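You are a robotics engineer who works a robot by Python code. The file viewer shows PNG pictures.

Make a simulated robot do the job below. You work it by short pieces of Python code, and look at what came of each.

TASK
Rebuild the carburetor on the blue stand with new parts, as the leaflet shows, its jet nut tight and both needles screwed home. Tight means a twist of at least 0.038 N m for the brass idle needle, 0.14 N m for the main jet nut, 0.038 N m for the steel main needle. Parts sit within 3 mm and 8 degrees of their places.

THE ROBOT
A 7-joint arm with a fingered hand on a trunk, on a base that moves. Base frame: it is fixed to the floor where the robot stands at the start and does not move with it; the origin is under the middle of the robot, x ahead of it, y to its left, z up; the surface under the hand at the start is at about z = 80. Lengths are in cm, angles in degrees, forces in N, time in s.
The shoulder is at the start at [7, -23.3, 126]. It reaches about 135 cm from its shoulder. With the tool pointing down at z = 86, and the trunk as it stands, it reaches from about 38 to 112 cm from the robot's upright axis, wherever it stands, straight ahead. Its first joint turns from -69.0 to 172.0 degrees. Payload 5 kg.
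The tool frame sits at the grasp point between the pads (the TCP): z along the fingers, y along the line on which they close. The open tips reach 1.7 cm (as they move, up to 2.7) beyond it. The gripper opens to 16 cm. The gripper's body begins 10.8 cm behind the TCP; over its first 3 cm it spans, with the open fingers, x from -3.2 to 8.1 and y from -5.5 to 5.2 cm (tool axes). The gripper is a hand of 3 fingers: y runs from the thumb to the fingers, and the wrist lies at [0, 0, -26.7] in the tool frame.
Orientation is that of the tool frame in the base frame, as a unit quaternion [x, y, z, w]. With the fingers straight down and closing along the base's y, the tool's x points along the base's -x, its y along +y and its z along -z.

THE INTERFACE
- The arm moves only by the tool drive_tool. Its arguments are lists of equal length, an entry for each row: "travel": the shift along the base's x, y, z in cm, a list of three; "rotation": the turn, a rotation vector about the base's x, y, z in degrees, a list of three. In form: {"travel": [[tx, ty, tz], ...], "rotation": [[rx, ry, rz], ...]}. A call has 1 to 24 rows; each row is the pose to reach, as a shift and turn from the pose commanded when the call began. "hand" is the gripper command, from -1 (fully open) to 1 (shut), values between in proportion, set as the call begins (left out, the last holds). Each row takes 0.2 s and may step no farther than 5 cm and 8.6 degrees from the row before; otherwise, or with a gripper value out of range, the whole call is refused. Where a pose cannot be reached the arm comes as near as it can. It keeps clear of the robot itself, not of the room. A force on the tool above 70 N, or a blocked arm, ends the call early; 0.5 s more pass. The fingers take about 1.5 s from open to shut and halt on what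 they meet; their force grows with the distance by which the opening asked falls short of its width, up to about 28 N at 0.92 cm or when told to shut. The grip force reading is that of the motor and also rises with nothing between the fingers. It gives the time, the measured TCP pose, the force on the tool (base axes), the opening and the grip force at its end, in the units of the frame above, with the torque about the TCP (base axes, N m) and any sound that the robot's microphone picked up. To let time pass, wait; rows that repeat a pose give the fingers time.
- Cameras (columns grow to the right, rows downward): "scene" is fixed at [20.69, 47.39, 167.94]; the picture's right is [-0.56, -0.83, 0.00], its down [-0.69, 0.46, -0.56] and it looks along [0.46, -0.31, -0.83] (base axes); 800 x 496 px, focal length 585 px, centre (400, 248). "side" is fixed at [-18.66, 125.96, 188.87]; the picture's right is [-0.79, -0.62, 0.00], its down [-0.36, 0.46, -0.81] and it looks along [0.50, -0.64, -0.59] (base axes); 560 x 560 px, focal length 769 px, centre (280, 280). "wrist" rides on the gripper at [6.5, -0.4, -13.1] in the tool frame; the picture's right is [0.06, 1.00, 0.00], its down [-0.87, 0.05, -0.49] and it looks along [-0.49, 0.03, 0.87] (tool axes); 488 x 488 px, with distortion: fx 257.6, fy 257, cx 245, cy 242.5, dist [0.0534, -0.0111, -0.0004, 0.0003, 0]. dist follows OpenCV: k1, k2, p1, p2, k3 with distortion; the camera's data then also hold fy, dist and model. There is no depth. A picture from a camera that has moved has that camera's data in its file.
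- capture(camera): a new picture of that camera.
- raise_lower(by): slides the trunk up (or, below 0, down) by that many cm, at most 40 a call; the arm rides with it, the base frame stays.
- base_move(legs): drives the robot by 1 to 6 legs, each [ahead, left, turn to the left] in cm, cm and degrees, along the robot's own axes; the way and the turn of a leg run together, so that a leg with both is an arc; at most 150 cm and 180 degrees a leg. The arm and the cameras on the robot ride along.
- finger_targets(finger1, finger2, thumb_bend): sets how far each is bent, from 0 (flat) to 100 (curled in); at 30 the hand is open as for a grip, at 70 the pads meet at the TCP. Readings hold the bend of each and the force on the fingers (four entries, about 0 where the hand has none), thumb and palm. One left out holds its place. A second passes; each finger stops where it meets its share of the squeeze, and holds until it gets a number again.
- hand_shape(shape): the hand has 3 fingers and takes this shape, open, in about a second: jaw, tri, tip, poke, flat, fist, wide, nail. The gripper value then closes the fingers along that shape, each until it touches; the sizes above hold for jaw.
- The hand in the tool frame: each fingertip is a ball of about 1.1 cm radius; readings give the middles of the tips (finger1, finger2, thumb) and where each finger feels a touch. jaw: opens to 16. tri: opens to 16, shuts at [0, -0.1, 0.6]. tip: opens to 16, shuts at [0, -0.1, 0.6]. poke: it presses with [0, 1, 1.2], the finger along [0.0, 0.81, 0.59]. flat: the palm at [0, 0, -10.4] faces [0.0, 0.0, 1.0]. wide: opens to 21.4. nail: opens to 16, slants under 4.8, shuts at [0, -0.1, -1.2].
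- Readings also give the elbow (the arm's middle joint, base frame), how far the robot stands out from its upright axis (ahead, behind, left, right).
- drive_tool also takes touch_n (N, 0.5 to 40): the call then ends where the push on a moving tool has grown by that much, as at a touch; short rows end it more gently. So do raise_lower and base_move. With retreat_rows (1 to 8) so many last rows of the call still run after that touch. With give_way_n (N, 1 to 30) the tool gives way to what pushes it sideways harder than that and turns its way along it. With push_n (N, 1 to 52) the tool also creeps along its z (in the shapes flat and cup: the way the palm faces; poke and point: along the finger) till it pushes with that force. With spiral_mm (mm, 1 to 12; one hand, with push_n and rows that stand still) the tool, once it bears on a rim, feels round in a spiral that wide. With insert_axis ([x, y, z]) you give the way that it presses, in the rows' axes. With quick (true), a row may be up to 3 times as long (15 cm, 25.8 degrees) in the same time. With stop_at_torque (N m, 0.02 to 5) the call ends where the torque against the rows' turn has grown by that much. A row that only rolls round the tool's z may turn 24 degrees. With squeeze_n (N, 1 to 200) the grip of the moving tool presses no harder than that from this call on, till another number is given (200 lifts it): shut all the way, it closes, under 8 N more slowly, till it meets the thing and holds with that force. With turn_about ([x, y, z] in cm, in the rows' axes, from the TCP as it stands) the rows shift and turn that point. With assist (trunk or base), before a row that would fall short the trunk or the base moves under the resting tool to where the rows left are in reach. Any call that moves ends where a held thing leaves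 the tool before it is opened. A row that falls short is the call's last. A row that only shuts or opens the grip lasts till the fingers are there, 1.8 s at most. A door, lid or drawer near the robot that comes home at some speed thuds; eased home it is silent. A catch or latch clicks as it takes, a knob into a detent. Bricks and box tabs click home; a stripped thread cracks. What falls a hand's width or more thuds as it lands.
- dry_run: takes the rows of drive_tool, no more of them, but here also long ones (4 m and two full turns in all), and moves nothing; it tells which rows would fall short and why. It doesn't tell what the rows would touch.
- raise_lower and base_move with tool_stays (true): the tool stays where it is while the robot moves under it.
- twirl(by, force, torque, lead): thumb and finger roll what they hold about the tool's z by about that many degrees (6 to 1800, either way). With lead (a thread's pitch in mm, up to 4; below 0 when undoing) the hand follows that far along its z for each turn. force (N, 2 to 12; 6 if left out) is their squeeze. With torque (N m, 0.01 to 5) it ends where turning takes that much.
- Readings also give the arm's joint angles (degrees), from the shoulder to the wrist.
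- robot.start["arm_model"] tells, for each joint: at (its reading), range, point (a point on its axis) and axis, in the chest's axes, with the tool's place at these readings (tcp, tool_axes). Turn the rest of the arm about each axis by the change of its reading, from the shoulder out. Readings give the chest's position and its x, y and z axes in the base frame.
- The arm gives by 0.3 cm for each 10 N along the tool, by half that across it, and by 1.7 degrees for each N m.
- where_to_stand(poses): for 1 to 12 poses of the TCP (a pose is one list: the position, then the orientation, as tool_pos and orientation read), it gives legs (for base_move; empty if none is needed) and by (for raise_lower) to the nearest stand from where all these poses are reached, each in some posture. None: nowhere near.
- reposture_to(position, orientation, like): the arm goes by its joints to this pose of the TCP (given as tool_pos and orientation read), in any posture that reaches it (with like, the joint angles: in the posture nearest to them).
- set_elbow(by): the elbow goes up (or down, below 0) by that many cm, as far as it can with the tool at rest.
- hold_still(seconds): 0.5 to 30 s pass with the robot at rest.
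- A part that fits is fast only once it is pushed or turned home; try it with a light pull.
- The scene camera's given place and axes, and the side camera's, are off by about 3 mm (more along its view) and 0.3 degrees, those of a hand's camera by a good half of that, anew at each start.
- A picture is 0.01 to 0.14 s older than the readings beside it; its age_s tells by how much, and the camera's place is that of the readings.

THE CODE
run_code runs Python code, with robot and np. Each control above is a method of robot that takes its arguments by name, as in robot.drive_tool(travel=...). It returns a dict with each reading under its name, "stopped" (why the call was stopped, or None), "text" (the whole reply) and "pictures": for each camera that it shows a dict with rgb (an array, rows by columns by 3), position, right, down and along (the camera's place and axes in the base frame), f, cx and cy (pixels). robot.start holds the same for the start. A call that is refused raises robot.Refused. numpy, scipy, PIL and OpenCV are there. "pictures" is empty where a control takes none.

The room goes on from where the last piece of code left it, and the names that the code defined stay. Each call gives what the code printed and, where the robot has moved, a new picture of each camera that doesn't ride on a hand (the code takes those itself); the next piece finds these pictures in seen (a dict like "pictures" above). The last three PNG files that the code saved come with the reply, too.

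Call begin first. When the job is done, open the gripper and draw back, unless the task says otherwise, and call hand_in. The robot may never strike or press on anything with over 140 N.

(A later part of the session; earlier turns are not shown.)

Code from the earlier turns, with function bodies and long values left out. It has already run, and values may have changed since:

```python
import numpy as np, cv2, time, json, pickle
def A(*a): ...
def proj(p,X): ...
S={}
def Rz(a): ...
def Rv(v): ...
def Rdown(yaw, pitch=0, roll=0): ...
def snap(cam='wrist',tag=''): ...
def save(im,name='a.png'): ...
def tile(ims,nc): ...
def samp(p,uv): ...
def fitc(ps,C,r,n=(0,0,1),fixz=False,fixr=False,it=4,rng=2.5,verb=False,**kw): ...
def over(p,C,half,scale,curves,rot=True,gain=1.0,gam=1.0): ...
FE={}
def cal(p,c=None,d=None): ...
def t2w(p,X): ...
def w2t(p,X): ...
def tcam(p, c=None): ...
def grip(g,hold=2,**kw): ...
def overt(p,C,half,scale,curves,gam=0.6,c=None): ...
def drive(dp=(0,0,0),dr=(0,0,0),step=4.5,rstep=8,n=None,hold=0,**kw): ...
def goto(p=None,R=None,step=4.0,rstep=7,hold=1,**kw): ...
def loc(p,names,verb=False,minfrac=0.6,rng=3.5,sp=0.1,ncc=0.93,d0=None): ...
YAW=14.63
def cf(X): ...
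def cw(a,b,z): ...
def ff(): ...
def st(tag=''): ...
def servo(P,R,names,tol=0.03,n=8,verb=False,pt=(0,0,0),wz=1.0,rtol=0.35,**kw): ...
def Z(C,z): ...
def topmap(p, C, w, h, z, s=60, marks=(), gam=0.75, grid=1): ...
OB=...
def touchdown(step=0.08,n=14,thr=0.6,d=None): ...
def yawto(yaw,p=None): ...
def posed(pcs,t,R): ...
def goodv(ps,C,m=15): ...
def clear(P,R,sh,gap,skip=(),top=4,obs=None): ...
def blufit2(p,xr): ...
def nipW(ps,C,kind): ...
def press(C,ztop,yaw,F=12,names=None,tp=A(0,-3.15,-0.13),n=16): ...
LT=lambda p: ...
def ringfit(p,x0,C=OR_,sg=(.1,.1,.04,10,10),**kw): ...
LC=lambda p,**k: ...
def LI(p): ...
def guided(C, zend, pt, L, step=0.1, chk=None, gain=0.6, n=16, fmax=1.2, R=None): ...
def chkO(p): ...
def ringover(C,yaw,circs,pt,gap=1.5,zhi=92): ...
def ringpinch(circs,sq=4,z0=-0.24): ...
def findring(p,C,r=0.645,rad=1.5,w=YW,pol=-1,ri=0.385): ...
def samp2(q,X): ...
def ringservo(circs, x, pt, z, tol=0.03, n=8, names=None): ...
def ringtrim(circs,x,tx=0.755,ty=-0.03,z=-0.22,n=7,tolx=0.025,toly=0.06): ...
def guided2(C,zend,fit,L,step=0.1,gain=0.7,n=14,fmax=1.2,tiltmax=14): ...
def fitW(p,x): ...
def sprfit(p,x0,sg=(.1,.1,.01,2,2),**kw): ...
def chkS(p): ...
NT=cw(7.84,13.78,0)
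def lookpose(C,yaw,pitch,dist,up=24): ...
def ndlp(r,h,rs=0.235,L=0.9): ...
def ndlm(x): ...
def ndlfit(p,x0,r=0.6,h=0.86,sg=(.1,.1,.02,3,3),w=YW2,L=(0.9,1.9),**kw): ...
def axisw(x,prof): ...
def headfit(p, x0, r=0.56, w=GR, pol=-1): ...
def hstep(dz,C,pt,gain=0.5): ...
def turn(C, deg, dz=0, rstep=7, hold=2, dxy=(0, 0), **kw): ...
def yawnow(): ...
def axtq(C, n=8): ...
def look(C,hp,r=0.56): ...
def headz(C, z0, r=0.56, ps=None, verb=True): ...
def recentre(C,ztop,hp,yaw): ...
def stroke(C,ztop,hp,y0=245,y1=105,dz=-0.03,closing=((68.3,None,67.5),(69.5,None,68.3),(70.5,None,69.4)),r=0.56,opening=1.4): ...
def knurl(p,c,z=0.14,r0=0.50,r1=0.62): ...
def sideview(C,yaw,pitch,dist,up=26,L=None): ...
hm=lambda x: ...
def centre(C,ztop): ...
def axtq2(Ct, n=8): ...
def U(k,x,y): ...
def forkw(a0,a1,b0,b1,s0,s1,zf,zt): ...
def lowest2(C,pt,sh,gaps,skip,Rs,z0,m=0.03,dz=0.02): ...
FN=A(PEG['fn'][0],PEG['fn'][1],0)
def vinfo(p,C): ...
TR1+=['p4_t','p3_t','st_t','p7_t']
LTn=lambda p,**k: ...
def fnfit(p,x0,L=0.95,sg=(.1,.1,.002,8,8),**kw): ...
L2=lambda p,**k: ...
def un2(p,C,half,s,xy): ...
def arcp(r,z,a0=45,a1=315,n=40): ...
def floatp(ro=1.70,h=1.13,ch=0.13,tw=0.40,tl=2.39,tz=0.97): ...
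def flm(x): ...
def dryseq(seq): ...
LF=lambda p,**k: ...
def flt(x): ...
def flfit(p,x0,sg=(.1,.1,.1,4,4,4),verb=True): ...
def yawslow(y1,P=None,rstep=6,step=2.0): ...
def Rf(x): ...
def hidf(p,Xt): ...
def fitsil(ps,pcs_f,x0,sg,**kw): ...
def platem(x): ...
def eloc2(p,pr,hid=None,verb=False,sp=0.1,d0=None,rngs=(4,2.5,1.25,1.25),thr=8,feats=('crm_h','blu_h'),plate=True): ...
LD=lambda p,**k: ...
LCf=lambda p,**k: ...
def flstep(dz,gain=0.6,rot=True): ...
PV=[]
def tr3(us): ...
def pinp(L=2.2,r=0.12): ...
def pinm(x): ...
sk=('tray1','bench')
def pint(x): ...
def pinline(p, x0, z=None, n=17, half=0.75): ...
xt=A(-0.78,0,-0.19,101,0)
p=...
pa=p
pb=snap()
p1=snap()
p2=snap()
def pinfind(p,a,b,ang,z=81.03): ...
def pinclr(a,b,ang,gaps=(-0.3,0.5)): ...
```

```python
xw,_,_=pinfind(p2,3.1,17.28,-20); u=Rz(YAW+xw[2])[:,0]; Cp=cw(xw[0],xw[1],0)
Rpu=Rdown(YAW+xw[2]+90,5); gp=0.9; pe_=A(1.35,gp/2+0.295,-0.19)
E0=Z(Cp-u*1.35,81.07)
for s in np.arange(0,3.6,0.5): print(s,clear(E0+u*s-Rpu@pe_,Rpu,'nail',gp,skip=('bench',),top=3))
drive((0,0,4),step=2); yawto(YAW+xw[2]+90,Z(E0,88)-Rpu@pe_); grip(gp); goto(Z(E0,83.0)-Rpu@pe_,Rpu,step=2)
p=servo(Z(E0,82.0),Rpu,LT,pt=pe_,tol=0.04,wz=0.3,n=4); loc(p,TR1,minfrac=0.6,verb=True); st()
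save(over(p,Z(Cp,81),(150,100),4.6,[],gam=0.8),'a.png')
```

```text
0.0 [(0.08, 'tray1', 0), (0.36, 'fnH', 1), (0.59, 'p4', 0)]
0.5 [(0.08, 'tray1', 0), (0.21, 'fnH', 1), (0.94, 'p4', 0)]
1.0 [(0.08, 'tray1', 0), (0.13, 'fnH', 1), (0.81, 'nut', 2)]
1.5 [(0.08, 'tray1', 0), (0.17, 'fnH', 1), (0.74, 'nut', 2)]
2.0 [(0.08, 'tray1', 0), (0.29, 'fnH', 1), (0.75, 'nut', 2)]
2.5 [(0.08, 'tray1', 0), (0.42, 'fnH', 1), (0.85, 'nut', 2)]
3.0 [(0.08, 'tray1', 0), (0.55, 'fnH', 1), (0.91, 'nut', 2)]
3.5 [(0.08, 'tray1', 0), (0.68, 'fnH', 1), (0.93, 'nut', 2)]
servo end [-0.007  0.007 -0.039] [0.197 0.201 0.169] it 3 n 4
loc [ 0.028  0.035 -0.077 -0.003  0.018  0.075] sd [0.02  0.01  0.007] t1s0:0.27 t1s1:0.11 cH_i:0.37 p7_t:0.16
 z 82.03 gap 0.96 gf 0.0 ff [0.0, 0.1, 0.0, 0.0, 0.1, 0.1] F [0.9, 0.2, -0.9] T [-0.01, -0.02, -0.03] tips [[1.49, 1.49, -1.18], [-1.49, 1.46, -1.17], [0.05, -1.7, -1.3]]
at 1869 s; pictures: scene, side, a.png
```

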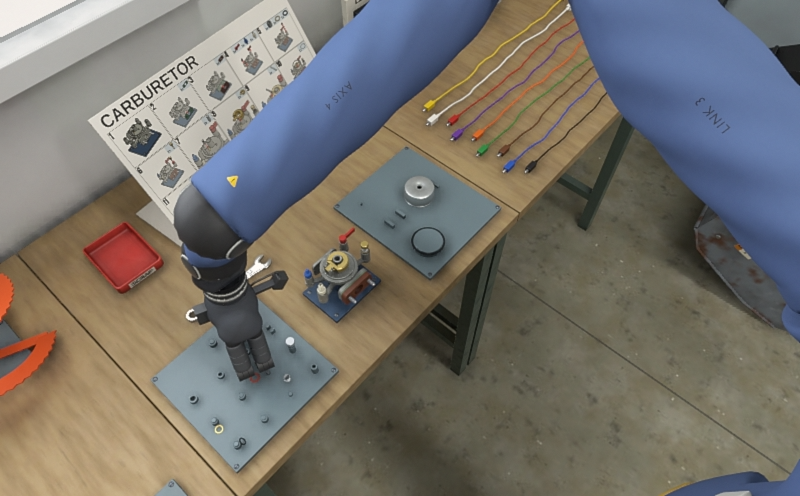

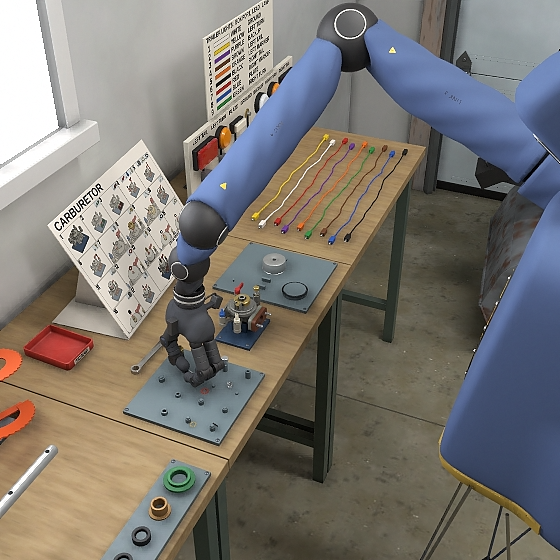

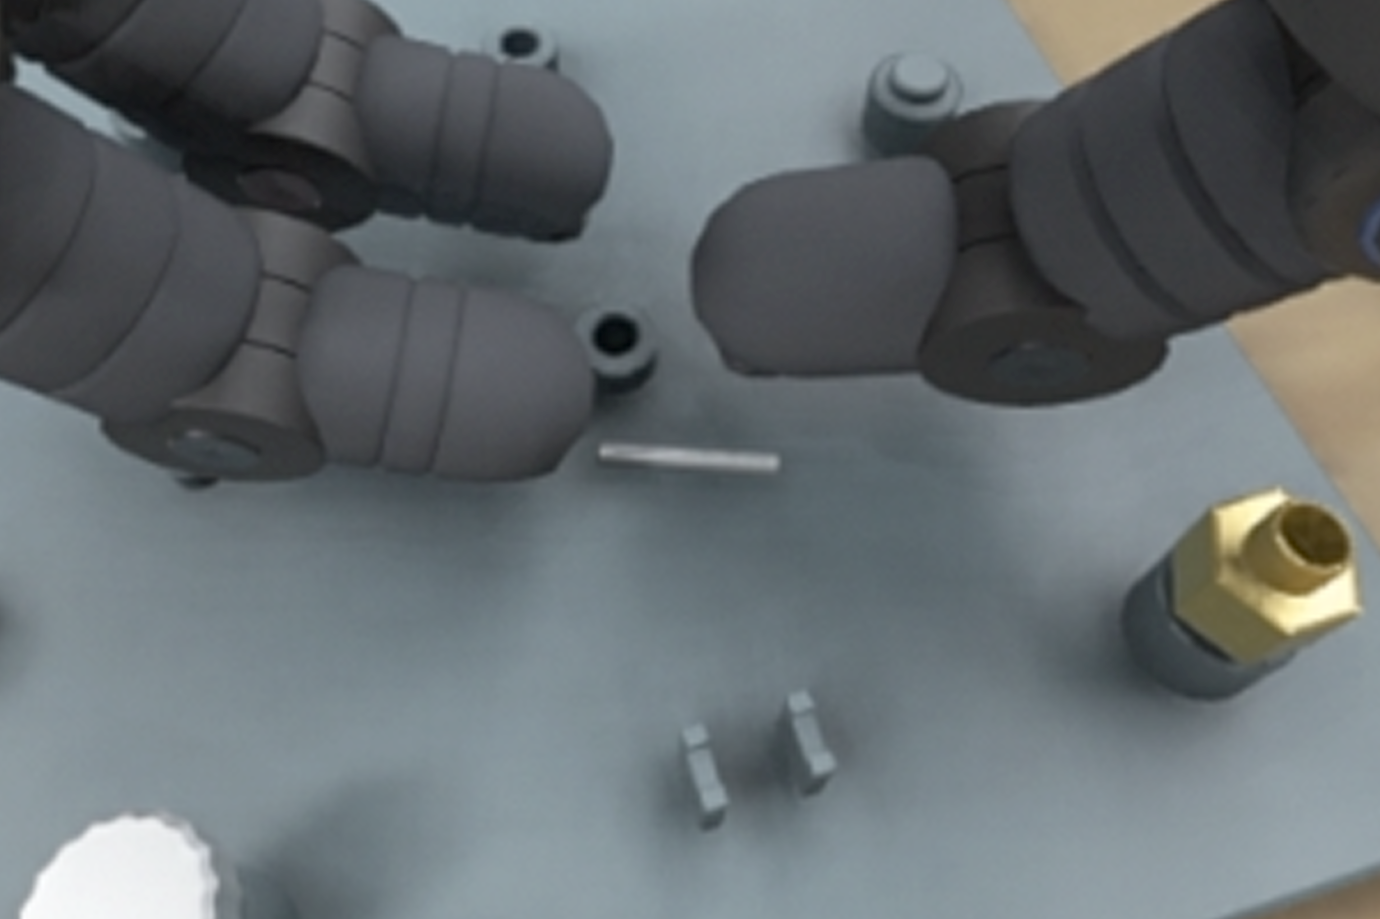

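```python
vs=goodv(PV+[p2,p],Z(FN,81.45)); x=fitc(vs,Z(FN,81.45),0.3,pol=1,verb=True); FE['fnH_i']=dict(x=x,kw=dict(pol=1)); TR1.append('fnH_i')
log=guided(E0,81.25,pe_,LT,step=0.3,n=6,fmax=0.35)
print(touchdown(0.05,8,0.25)); st()
for i in range(5):
    drive((0,0,0.035),hold=1)
    if sum(ff()[k] for k in(0,1,4))<0.35: break
ims=[]; x=xw.copy()
for i in range(4):
    drive(u*0.3,step=0.1,hold=1); p=snap(); LT(p); E=t2w(p,pe_); g=cf(E+u*1.1) if i else x
    x,L_,sd=pinfind(p,g[0],g[1],x[2]); print('edge',cf(E).round(2),'pin',x.round(2),round(L_,2),round(sd,3),'in tool',w2t(p,cw(x[0],x[1],81.03)).round(2),[ff()[k] for k in(0,1,4)])
    ims.append(over(p,cw(x[0],x[1],81),(60,40),6,[],gam=0.8))
save(tile(ims,2),'a.png')
```

```text
[66.483 46.509 81.425  0.292] n 128 med 0.134
z 82.04 e [-0.005  0.006] ff [0.  0.1 0.1] F [0.9, 0.2, -0.9]  
z 81.74 e [-0.065 -0.057] ff [0. 0. 0.] F [0.13, -0.44, -0.08]  
z 81.35 e [0.028 0.024] ff [0.1 0.1 0. ] F [0.02, 0.16, -0.19]  
z 81.25 e [-0.051 -0.041] ff [0.  0.1 0. ] F [0.47, 0.04, 0.03]  
False
 z 80.88 gap 0.96 gf 0.1 ff [0.0, 0.0, 0.1, 0.0, 0.0, 0.0] F [0.7, 0.1, 0.0] T [0.0, 0.01, -0.01] tips [[1.49, 1.49, -1.18], [-1.49, 1.46, -1.17], [0.05, -1.7, -1.3]]  
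edge [ 2.1  17.71 80.95] pin [  3.18  17.27 -20.56] 2.01 0.005 in tool [ 1.38 -0.42 -0.27] [0.0, 0.0, 0.1]
edge [ 2.43 17.59 80.93] pin [  3.5   17.15 -21.24] 1.98 0.005 in tool [ 1.38 -0.41 -0.29] [0.0, 0.1, 0.0]
edge [ 2.71 17.51 80.96] pin [  3.78  17.08 -21.05] 1.98 0.006 in tool [ 1.37 -0.4  -0.26] [0.1, 0.0, 0.0]
edge [ 2.98 17.33 81.01] pin [  4.06  16.96 -21.22] 1.98 0.007 in tool [ 1.32 -0.41 -0.2 ] [0.1, 0.0, 0.0]
at 1879 s; pictures: scene, side, a.png
```

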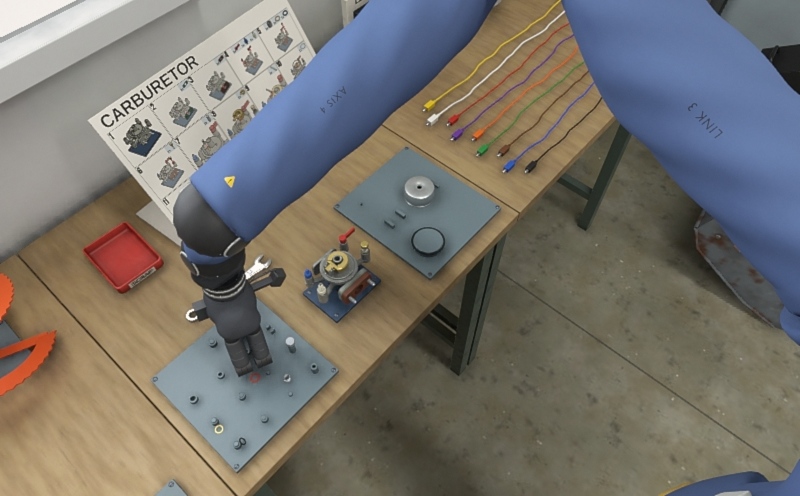

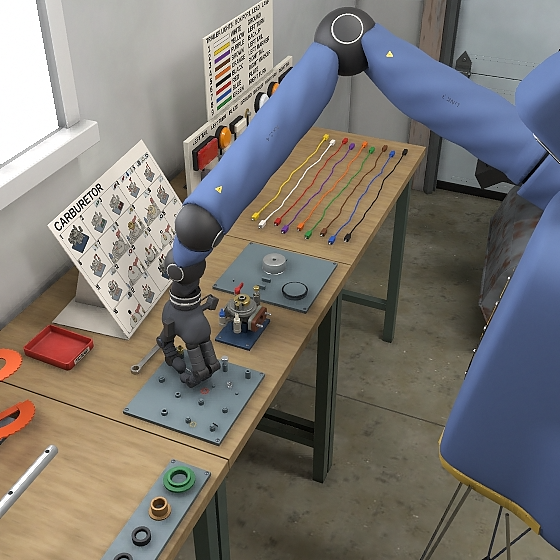

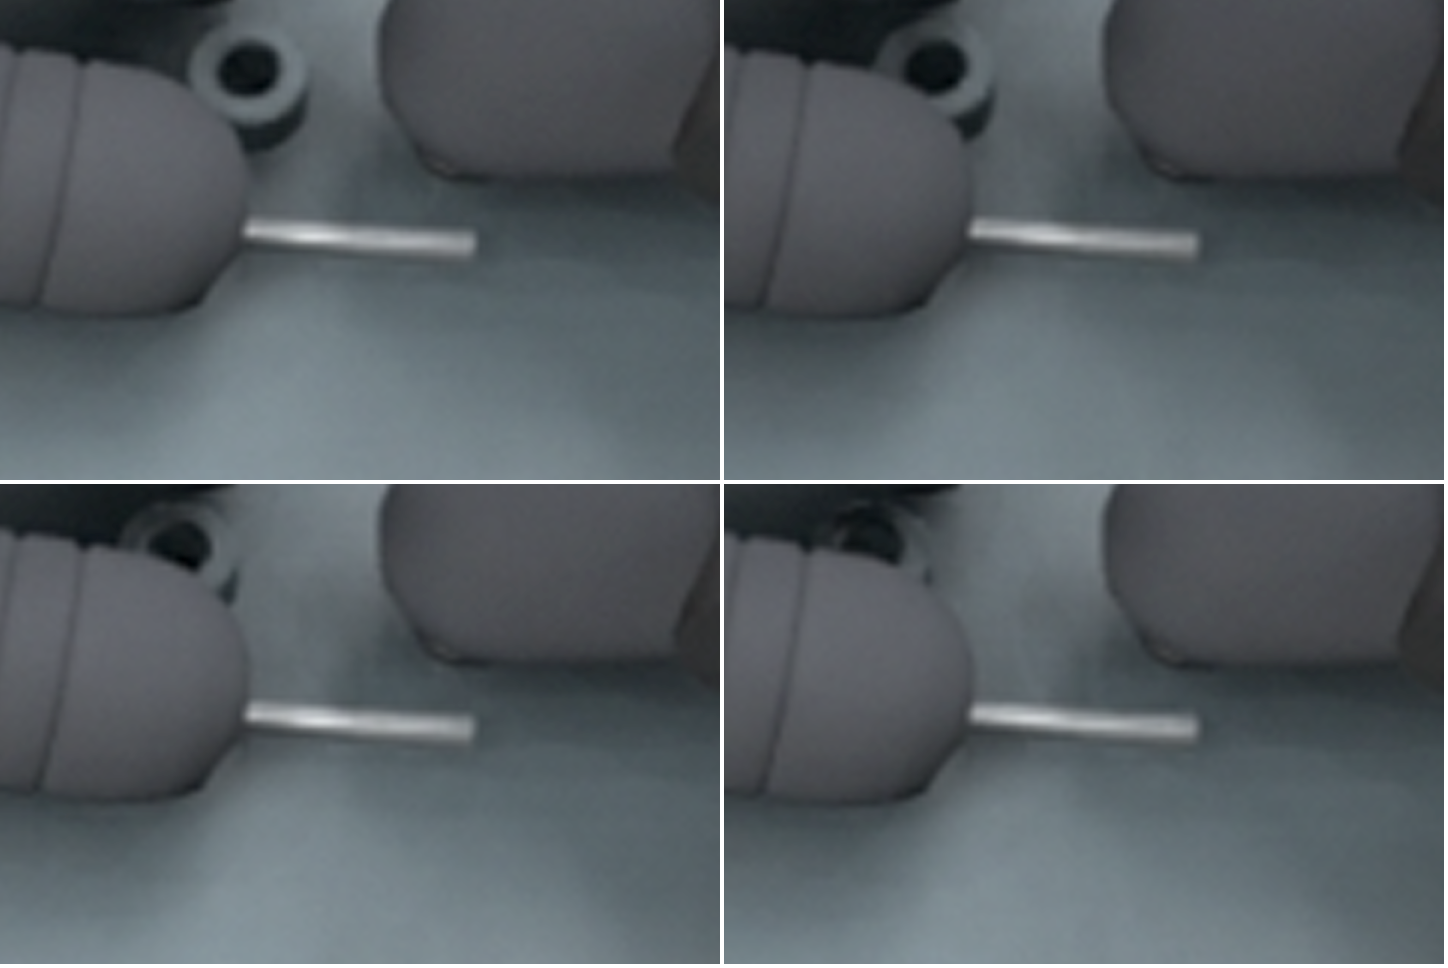

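```python
for i in range(8):
    rem=(6.08-x[0])/0.938
    if rem<0.06: break
    drive(u*min(0.4,rem),step=0.1,hold=1); p=snap(); LT(p); E=t2w(p,pe_); g=cf(E+u*1.15)
    x,L_,sd=pinfind(p,g[0],g[1],x[2]); print('edge',cf(E).round(2),'pin',x.round(2),round(L_,2),round(sd,3),[ff()[k] for k in(0,1,4)])
    if max(ff())>0.5 or sd>0.03: break
drive(-u*0.4,step=0.2); drive((0,0,4),step=0.8,hold=1); grip(2.5)
p=snap(); loc(p,TR1,minfrac=0.6,verb=True); xw,L_,sd=pinfind(p,x[0]-0.1,x[1],x[2]); print(xw,L_,sd,pinclr(*xw))
save(topmap(p,cw(xw[0],xw[1],0),8,8,81.02,s=110,grid=1),'b.png')
```

```text
edge [ 3.38 17.26 81.03] pin [  4.44  16.83 -21.33] 2.01 0.003 [0.0, 0.1, 0.0]
edge [ 3.79 17.1  81.  ] pin [  4.86  16.67 -21.01] 1.99 0.005 [0.0, 0.1, 0.0]
edge [ 4.19 16.97 80.97] pin [  5.25  16.53 -20.79] 1.98 0.004 [0.0, 0.0, 0.0]
edge [ 4.48 16.86 80.96] pin [  5.55  16.43 -20.97] 1.98 0.004 [0.0, 0.0, 0.0]
edge [ 4.88 16.69 80.96] pin [  5.94  16.25 -20.78] 1.98 0.005 [0.0, 0.0, 0.1]
edge [ 5.04 16.64 81.01] pin [  6.11  16.22 -20.98] 1.98 0.005 [0.0, 0.0, 0.1]
loc [-0.031  0.078  0.118  0.     0.074 -0.026] sd [0.02  0.013 0.011] t1s0:0.34 t1s1:0.03 cH_i:0.11 p4_t:0.23 p7_t:0.64
[  6.039  16.25  -20.1  ] 2.160000000000002 0.0030457721117121157 [0.48, -0.75]
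at 1889 s; pictures: scene, side, b.png
```

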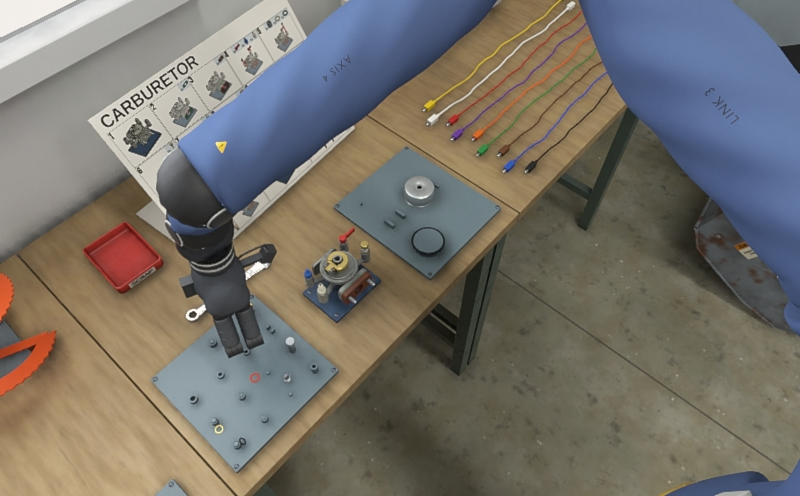

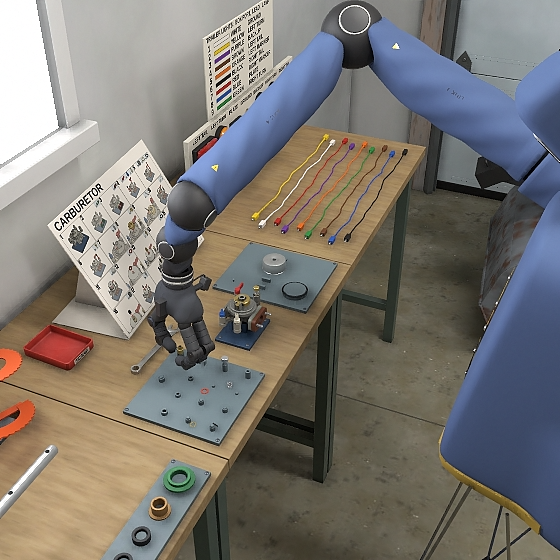

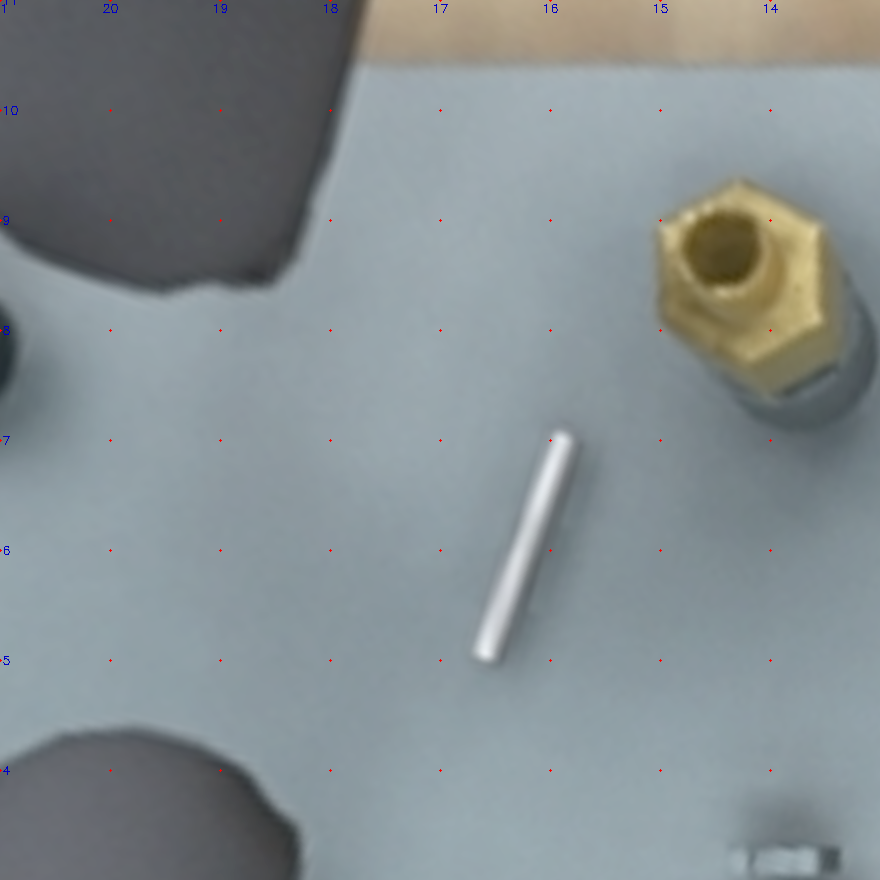

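```python
PINC=cw(xw[0],xw[1],0); yP=YAW-20.4; RP=Rdown(yP); pp_=A(0,0.01,-0.19)
drive((0,0,2),step=2); yawto(yP,Z(PINC,87)-RP@pp_); grip(0.7); goto(Z(PINC,84.8)-RP@pp_,RP,step=1.5)
p=servo(Z(PINC,84.4),RP,LT,pt=pp_,tol=0.06,wz=0.2,n=2); loc(p,TR1,minfrac=0.6,verb=True); print(pinfind(p,*xw))
log=guided(PINC,81.3,pp_,LT,step=0.55,gain=0.7,n=10,fmax=0.35); p=log[-1]; loc(p,TR1,minfrac=0.6,verb=True)
x,L_,sd=pinfind(p,*xw); print(x,L_,sd,w2t(p,cw(x[0],x[1],81.03)))
gx=[A(x,y,-0.19) for x in(-1.1,-0.88,0,0.88,1.1) for y in(0.645,-0.62)]
save(overt(p,A(0,0,-0.19),(40,34),16,[np.array(gx)],gam=0.5),'a.png')
```

```text
servo end [-0.001  0.002  0.023] [ 0.042  0.034 -0.08 ] it 2 n 4
loc [0.048 0.016 0.043 0.016 0.021 0.034] sd [0.018 0.017 0.014] t1s1:0.06 red_i:0.06 red_o:0.02 fnH_i:0.35
(array([  6.042,  16.228, -20.343]), np.float64(2.190000000000002), np.float64(0.001817367716486225))
z 84.37 e [-0.     0.001] ff [0. 0. 0.] F [0.3, 0.0, 0.0]  
z 83.87 e [-0.028  0.031] ff [0.  0.1 0. ] F [-0.03, 0.3, 0.25]  
z 83.28 e [0.034 0.024] ff [0. 0. 0.] F [0.09, 0.38, -0.3]  
z 82.73 e [-0.043 -0.106] ff [0.  0.1 0.1] F [0.18, -0.06, 0.12]  
z 82.23 e [ 0.019 -0.001] ff [0.  0.1 0.1] F [-0.43, 0.03, 0.29]  
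z 81.68 e [0.017 0.023] ff [0.  0.  0.1] F [0.17, -0.13, 0.26]  
z 81.27 e [-0.044 -0.046] ff [0.1 0.  0.1] F [-0.1, 0.02, -0.45]  
loc [ 0.154 -0.013  0.077  0.013  0.011  0.062] sd [0.015 0.014 0.012] t1s1:0.07 red_i:0.08 red_o:0.03 fnH_i:0.53
[  6.064  16.229 -20.714] 2.1700000000000017 0.0023569477764435747 [ 0.009 -0.051  0.049]
at 1901 s; pictures: scene, side, a.png
```

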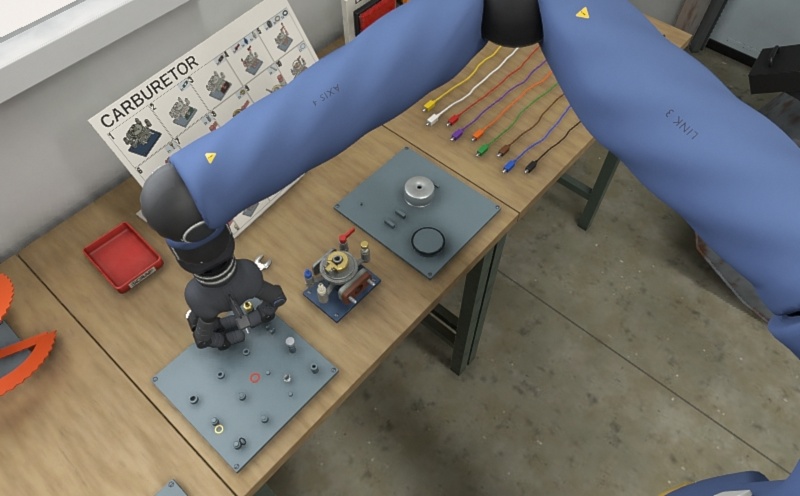

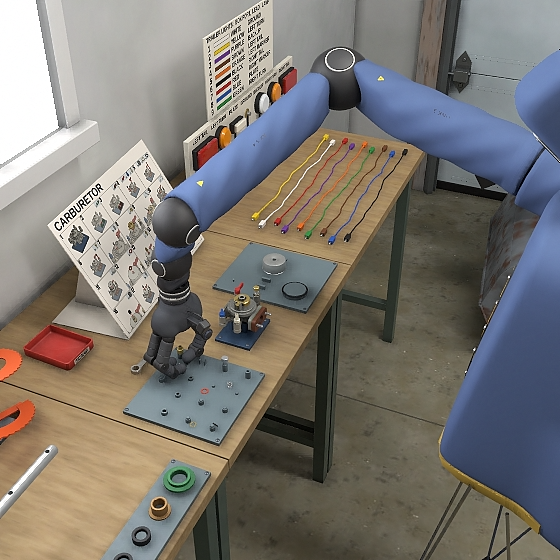

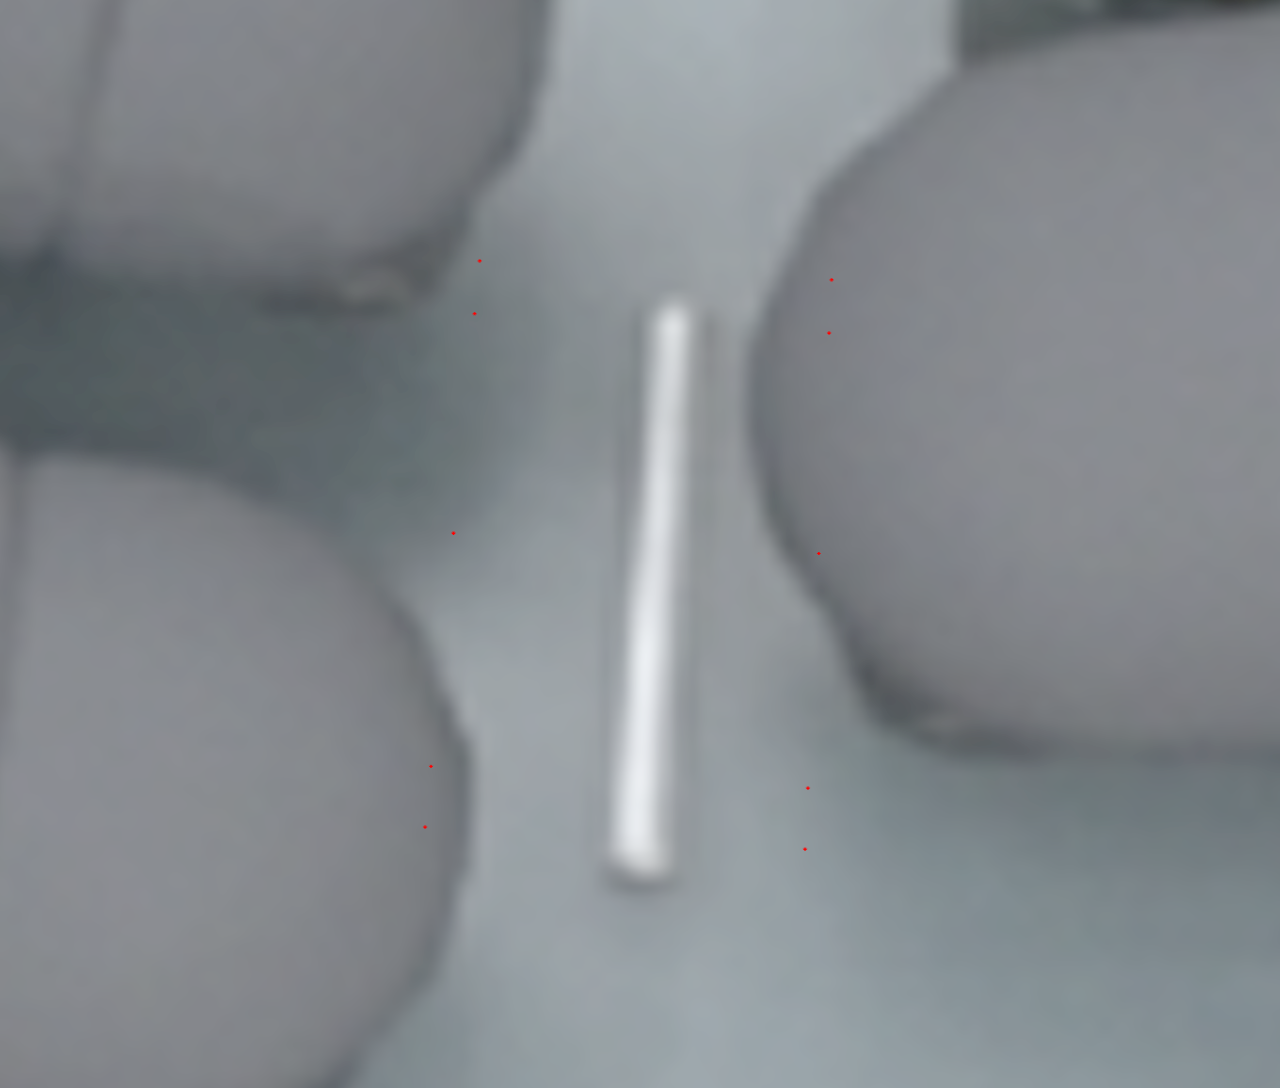

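```python
def pintool(p,x,z=-0.25,half=0.7):
    q=tcam(p); x=A(x)
    for it in range(2):
        u=Rz(x[2])[:,0]; v=Rz(x[2])[:,1]; C=A(x[0],x[1],z); ts=np.linspace(-half,half,15); ss=np.arange(-0.25,0.251,0.01); o=[]
        for t in ts:
            I=samp(q,proj(q,C+t*u+ss[:,None]*v)).mean(1); w=np.clip(I-(I.max()+np.median(I))/2,1e-9,None); o.append((w*ss).sum()/w.sum())
        k,b_=np.polyfit(ts,o,1); C=C+b_*v; x[2]+=np.degrees(np.arctan(k)); u=Rz(x[2])[:,0]
        tt=np.arange(-1.6,1.6,0.01); I=samp(q,proj(q,C+tt[:,None]*u+A(0,0,-0.08))).mean(1); D=I[10:]-I[:-10]; tm=tt[5:-5]
        e0=tm[np.where(tm<-0.6,D,-99).argmax()]; e1=tm[np.where(tm>0.6,D,99).argmin()]; x[:2]=(C+u*(e0+e1)/2)[:2]
    return x,e1-e0
print(touchdown(0.06,9,0.25)); st()
for i in range(7):
    p=snap(); x,L_=pintool(p,A(0,0,0)); f=[ff()[k] for k in(0,1,4)]; print(x,L_,f)
    ez_=0.035 if sum(f)<0.3 else -0.04 if sum(f)>2.5 else 0
    if abs(x[0])<0.04 and abs(x[1])<0.08 and ez_==0: break
    drive(S['cR']@A(x[0]*0.8,x[1]*0.6,ez_),hold=1)
pa=p
save(overt(p,A(0,0,-0.19),(40,34),16,[np.array(gx)],gam=0.5),'a.png')
```

```text
True
 z 80.88 gap 0.74 gf 0.0 ff [0.0, 0.4, 0.1, 0.0, 0.0, 0.0] F [-0.9, -0.2, 0.9] T [0.01, 0.0, 0.01] tips [[1.53, 1.46, -1.19], [-1.51, 1.36, -1.06], [-0.04, -1.53, -1.33]]  
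[ 0.    -0.031  0.301] 2.160000000000002 [0.0, 0.4, 0.0]
at 1904 s; pictures: scene, side, a.png
```

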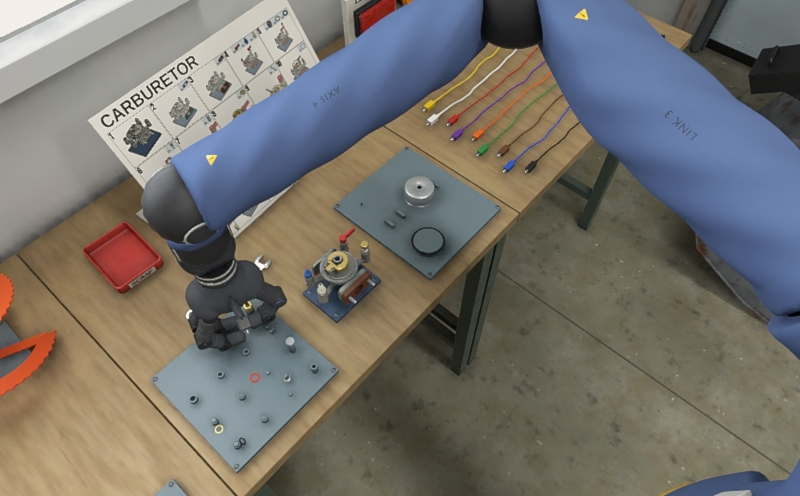

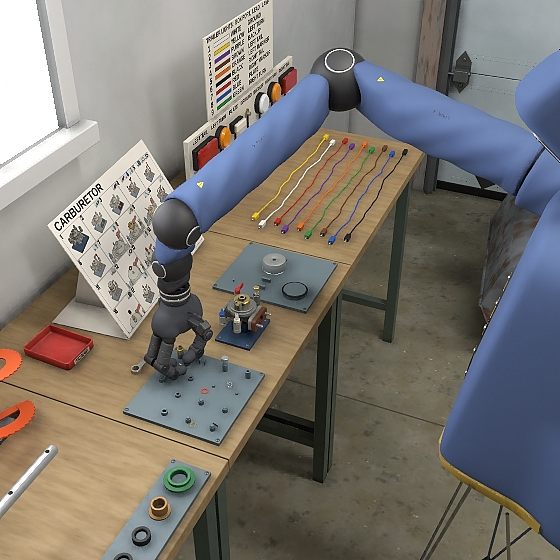

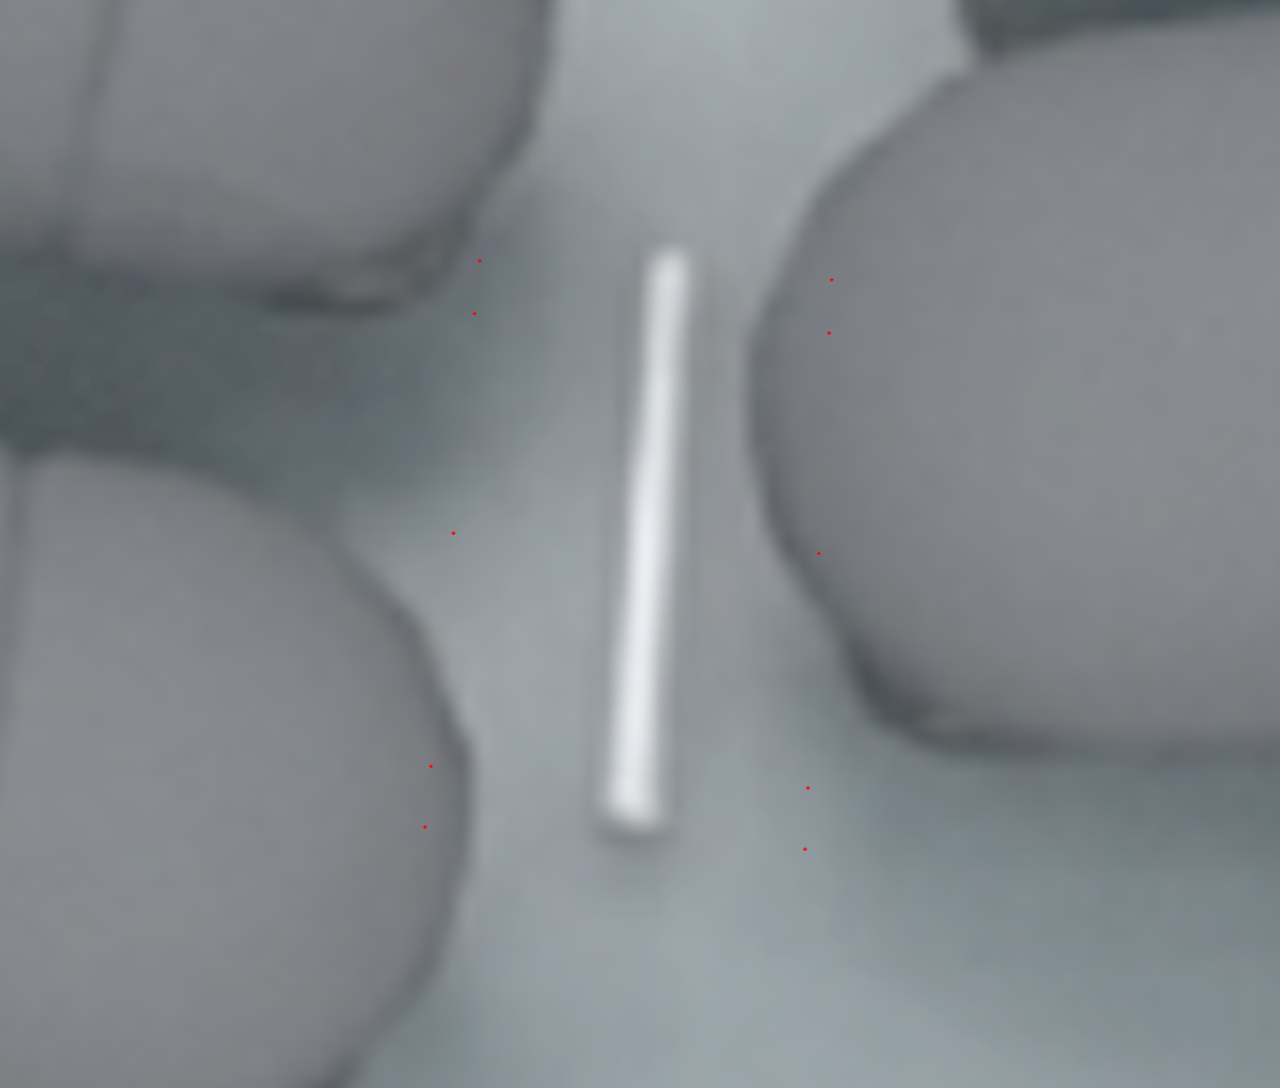

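```python
drive(hold=3,push_n=3); st(); p1=snap(); print(pintool(p1,A(0,0,0)))
drive(hand=1,hold=4,squeeze_n=4,push_n=3); st(); p2=snap()
drive((0,0,0.5),step=0.25,hold=2); st(); p3=snap()
save(tile([overt(q,A(0,0,-0.19),(24,32),11,[],gam=0.5) for q in(p1,p2,p3)],3),'a.png')
```

```text
z 80.8 gap 0.74 gf 0.1 ff [0.7, 1.3, 0.0, 0.0, 1.8, 0.1] F [-0.33, 0.56, 2.5] T [0.0, 0.03, 0.0] tips [[1.53, 1.46, -1.19], [-1.49, 1.38, -1.19], [-0.04, -1.53, -1.33]]  {'touch': [[1.49, 1.39, -0.13], [-1.5, 1.39, -0.09], [-0.04, -1.61, -0.08]]}
(array([-0.025, -0.025,  0.297]), np.float64(2.160000000000002))
 z 80.7 gap 0.0 gf 4.0 ff [1.5, 1.9, 0.0, 0.0, 1.6, 0.1] F [0.48, 0.43, 2.55] T [0.01, 0.01, -0.04] tips [[1.48, 0.74, -1.27], [-1.48, 0.73, -1.29], [-0.02, -0.93, -1.44]]  {'touch': [[1.27, 0.41, -0.3], [-1.12, 0.4, -0.41], [0.07, -0.1, -0.61]]}
 z 81.22 gap 0.0 gf 3.7 ff [0.6, 1.1, 0.0, 0.0, 1.4, 0.0] F [0.05, -0.46, -0.07] T [-0.05, 0.01, 0.03] tips [[1.48, 0.74, -1.27], [-1.51, 0.76, -1.19], [-0.02, -0.93, -1.44]]  {'touch': [[0.95, 0.0, -0.47], [-0.87, 0.19, -0.51], [0.19, -0.18, -0.53]]}
at 1907 s; pictures: scene, side, a.png
```

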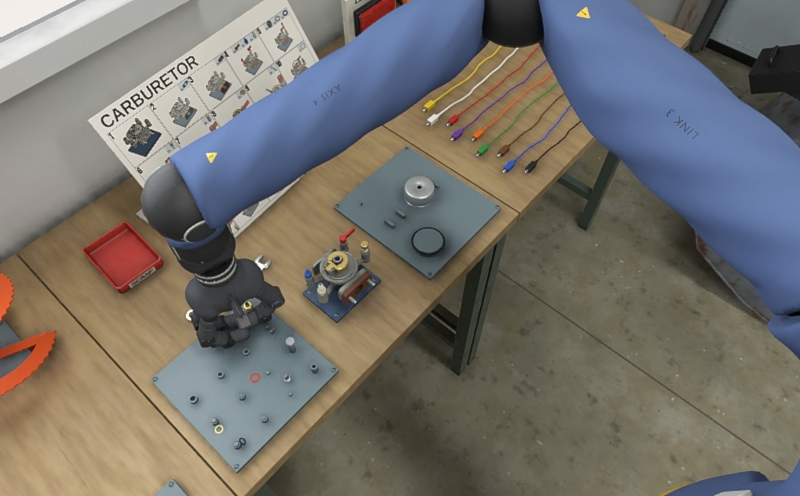

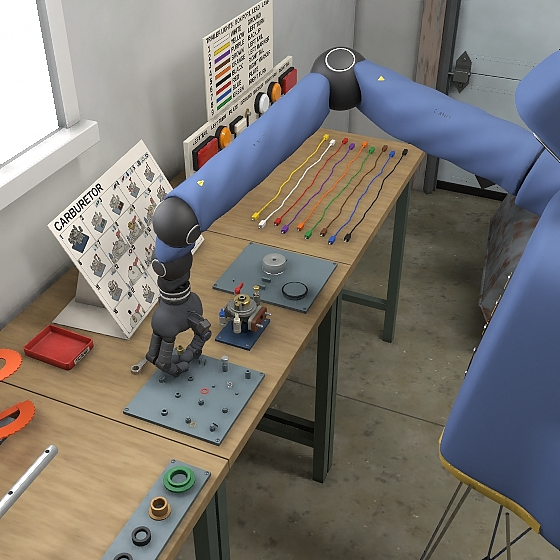

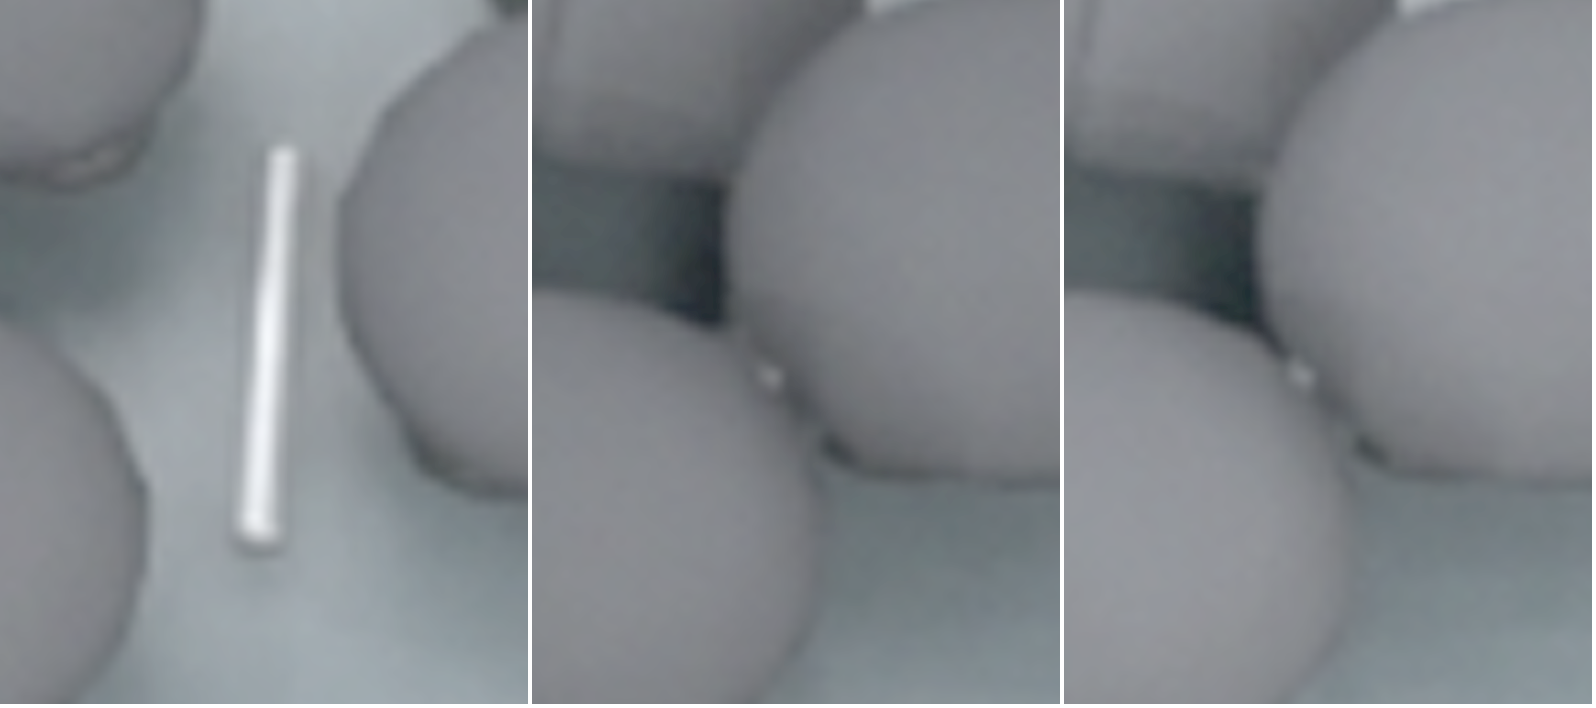

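```python
p=snap(); LT(p); print(t2w(p,A(0,0,-0.11)))
drive((0,0,80.9+0.15-t2w(p,A(0,0,-0.11))[2]),step=0.15,hold=2); st()
p0_=snap(); LT(p0_); print(t2w(p0_,A(0,0,-0.11)))
grip(0.35,hold=2); st(); p1=snap(); LT(p1); zt=w2t(p1,Z(PINC,81.03))[2]; print(zt,pintool(p1,A(0,0,0),z=zt))
save(tile([overt(q,A(0,0,-0.19),(24,32),11,[np.array(gx)],gam=0.5) for q in(p0_,p1)],3),'a.png')
```

```text
[70.489 44.679 81.183]
 z 81.0 gap 0.0 gf 3.9 ff [0.7, 1.0, 0.0, 0.0, 1.6, 0.1] F [-0.2, 0.07, 0.07] T [-0.01, -0.04, -0.01] tips [[1.48, 0.74, -1.27], [-1.51, 0.76, -1.19], [-0.02, -0.93, -1.44]]  {'touch': [[0.99, 0.02, -0.45], [-0.85, 0.24, -0.49], [0.18, -0.1, -0.47]]}
[70.421 44.72  81.079]
 z 81.0 gap 0.29 gf 0.0 ff [0.0, 0.0, 0.1, 0.1, 0.0, 0.0] F [0.09, -0.13, -0.33] T [0.0, -0.02, -0.01] tips [[1.5, 1.15, -1.21], [-1.51, 1.16, -1.15], [-0.03, -1.27, -1.31]]  
-0.05272534456727973 (array([ 0.337,  0.102, -7.766]), np.float64(2.1800000000000015))
at 1909 s; pictures: scene, side, a.png
```

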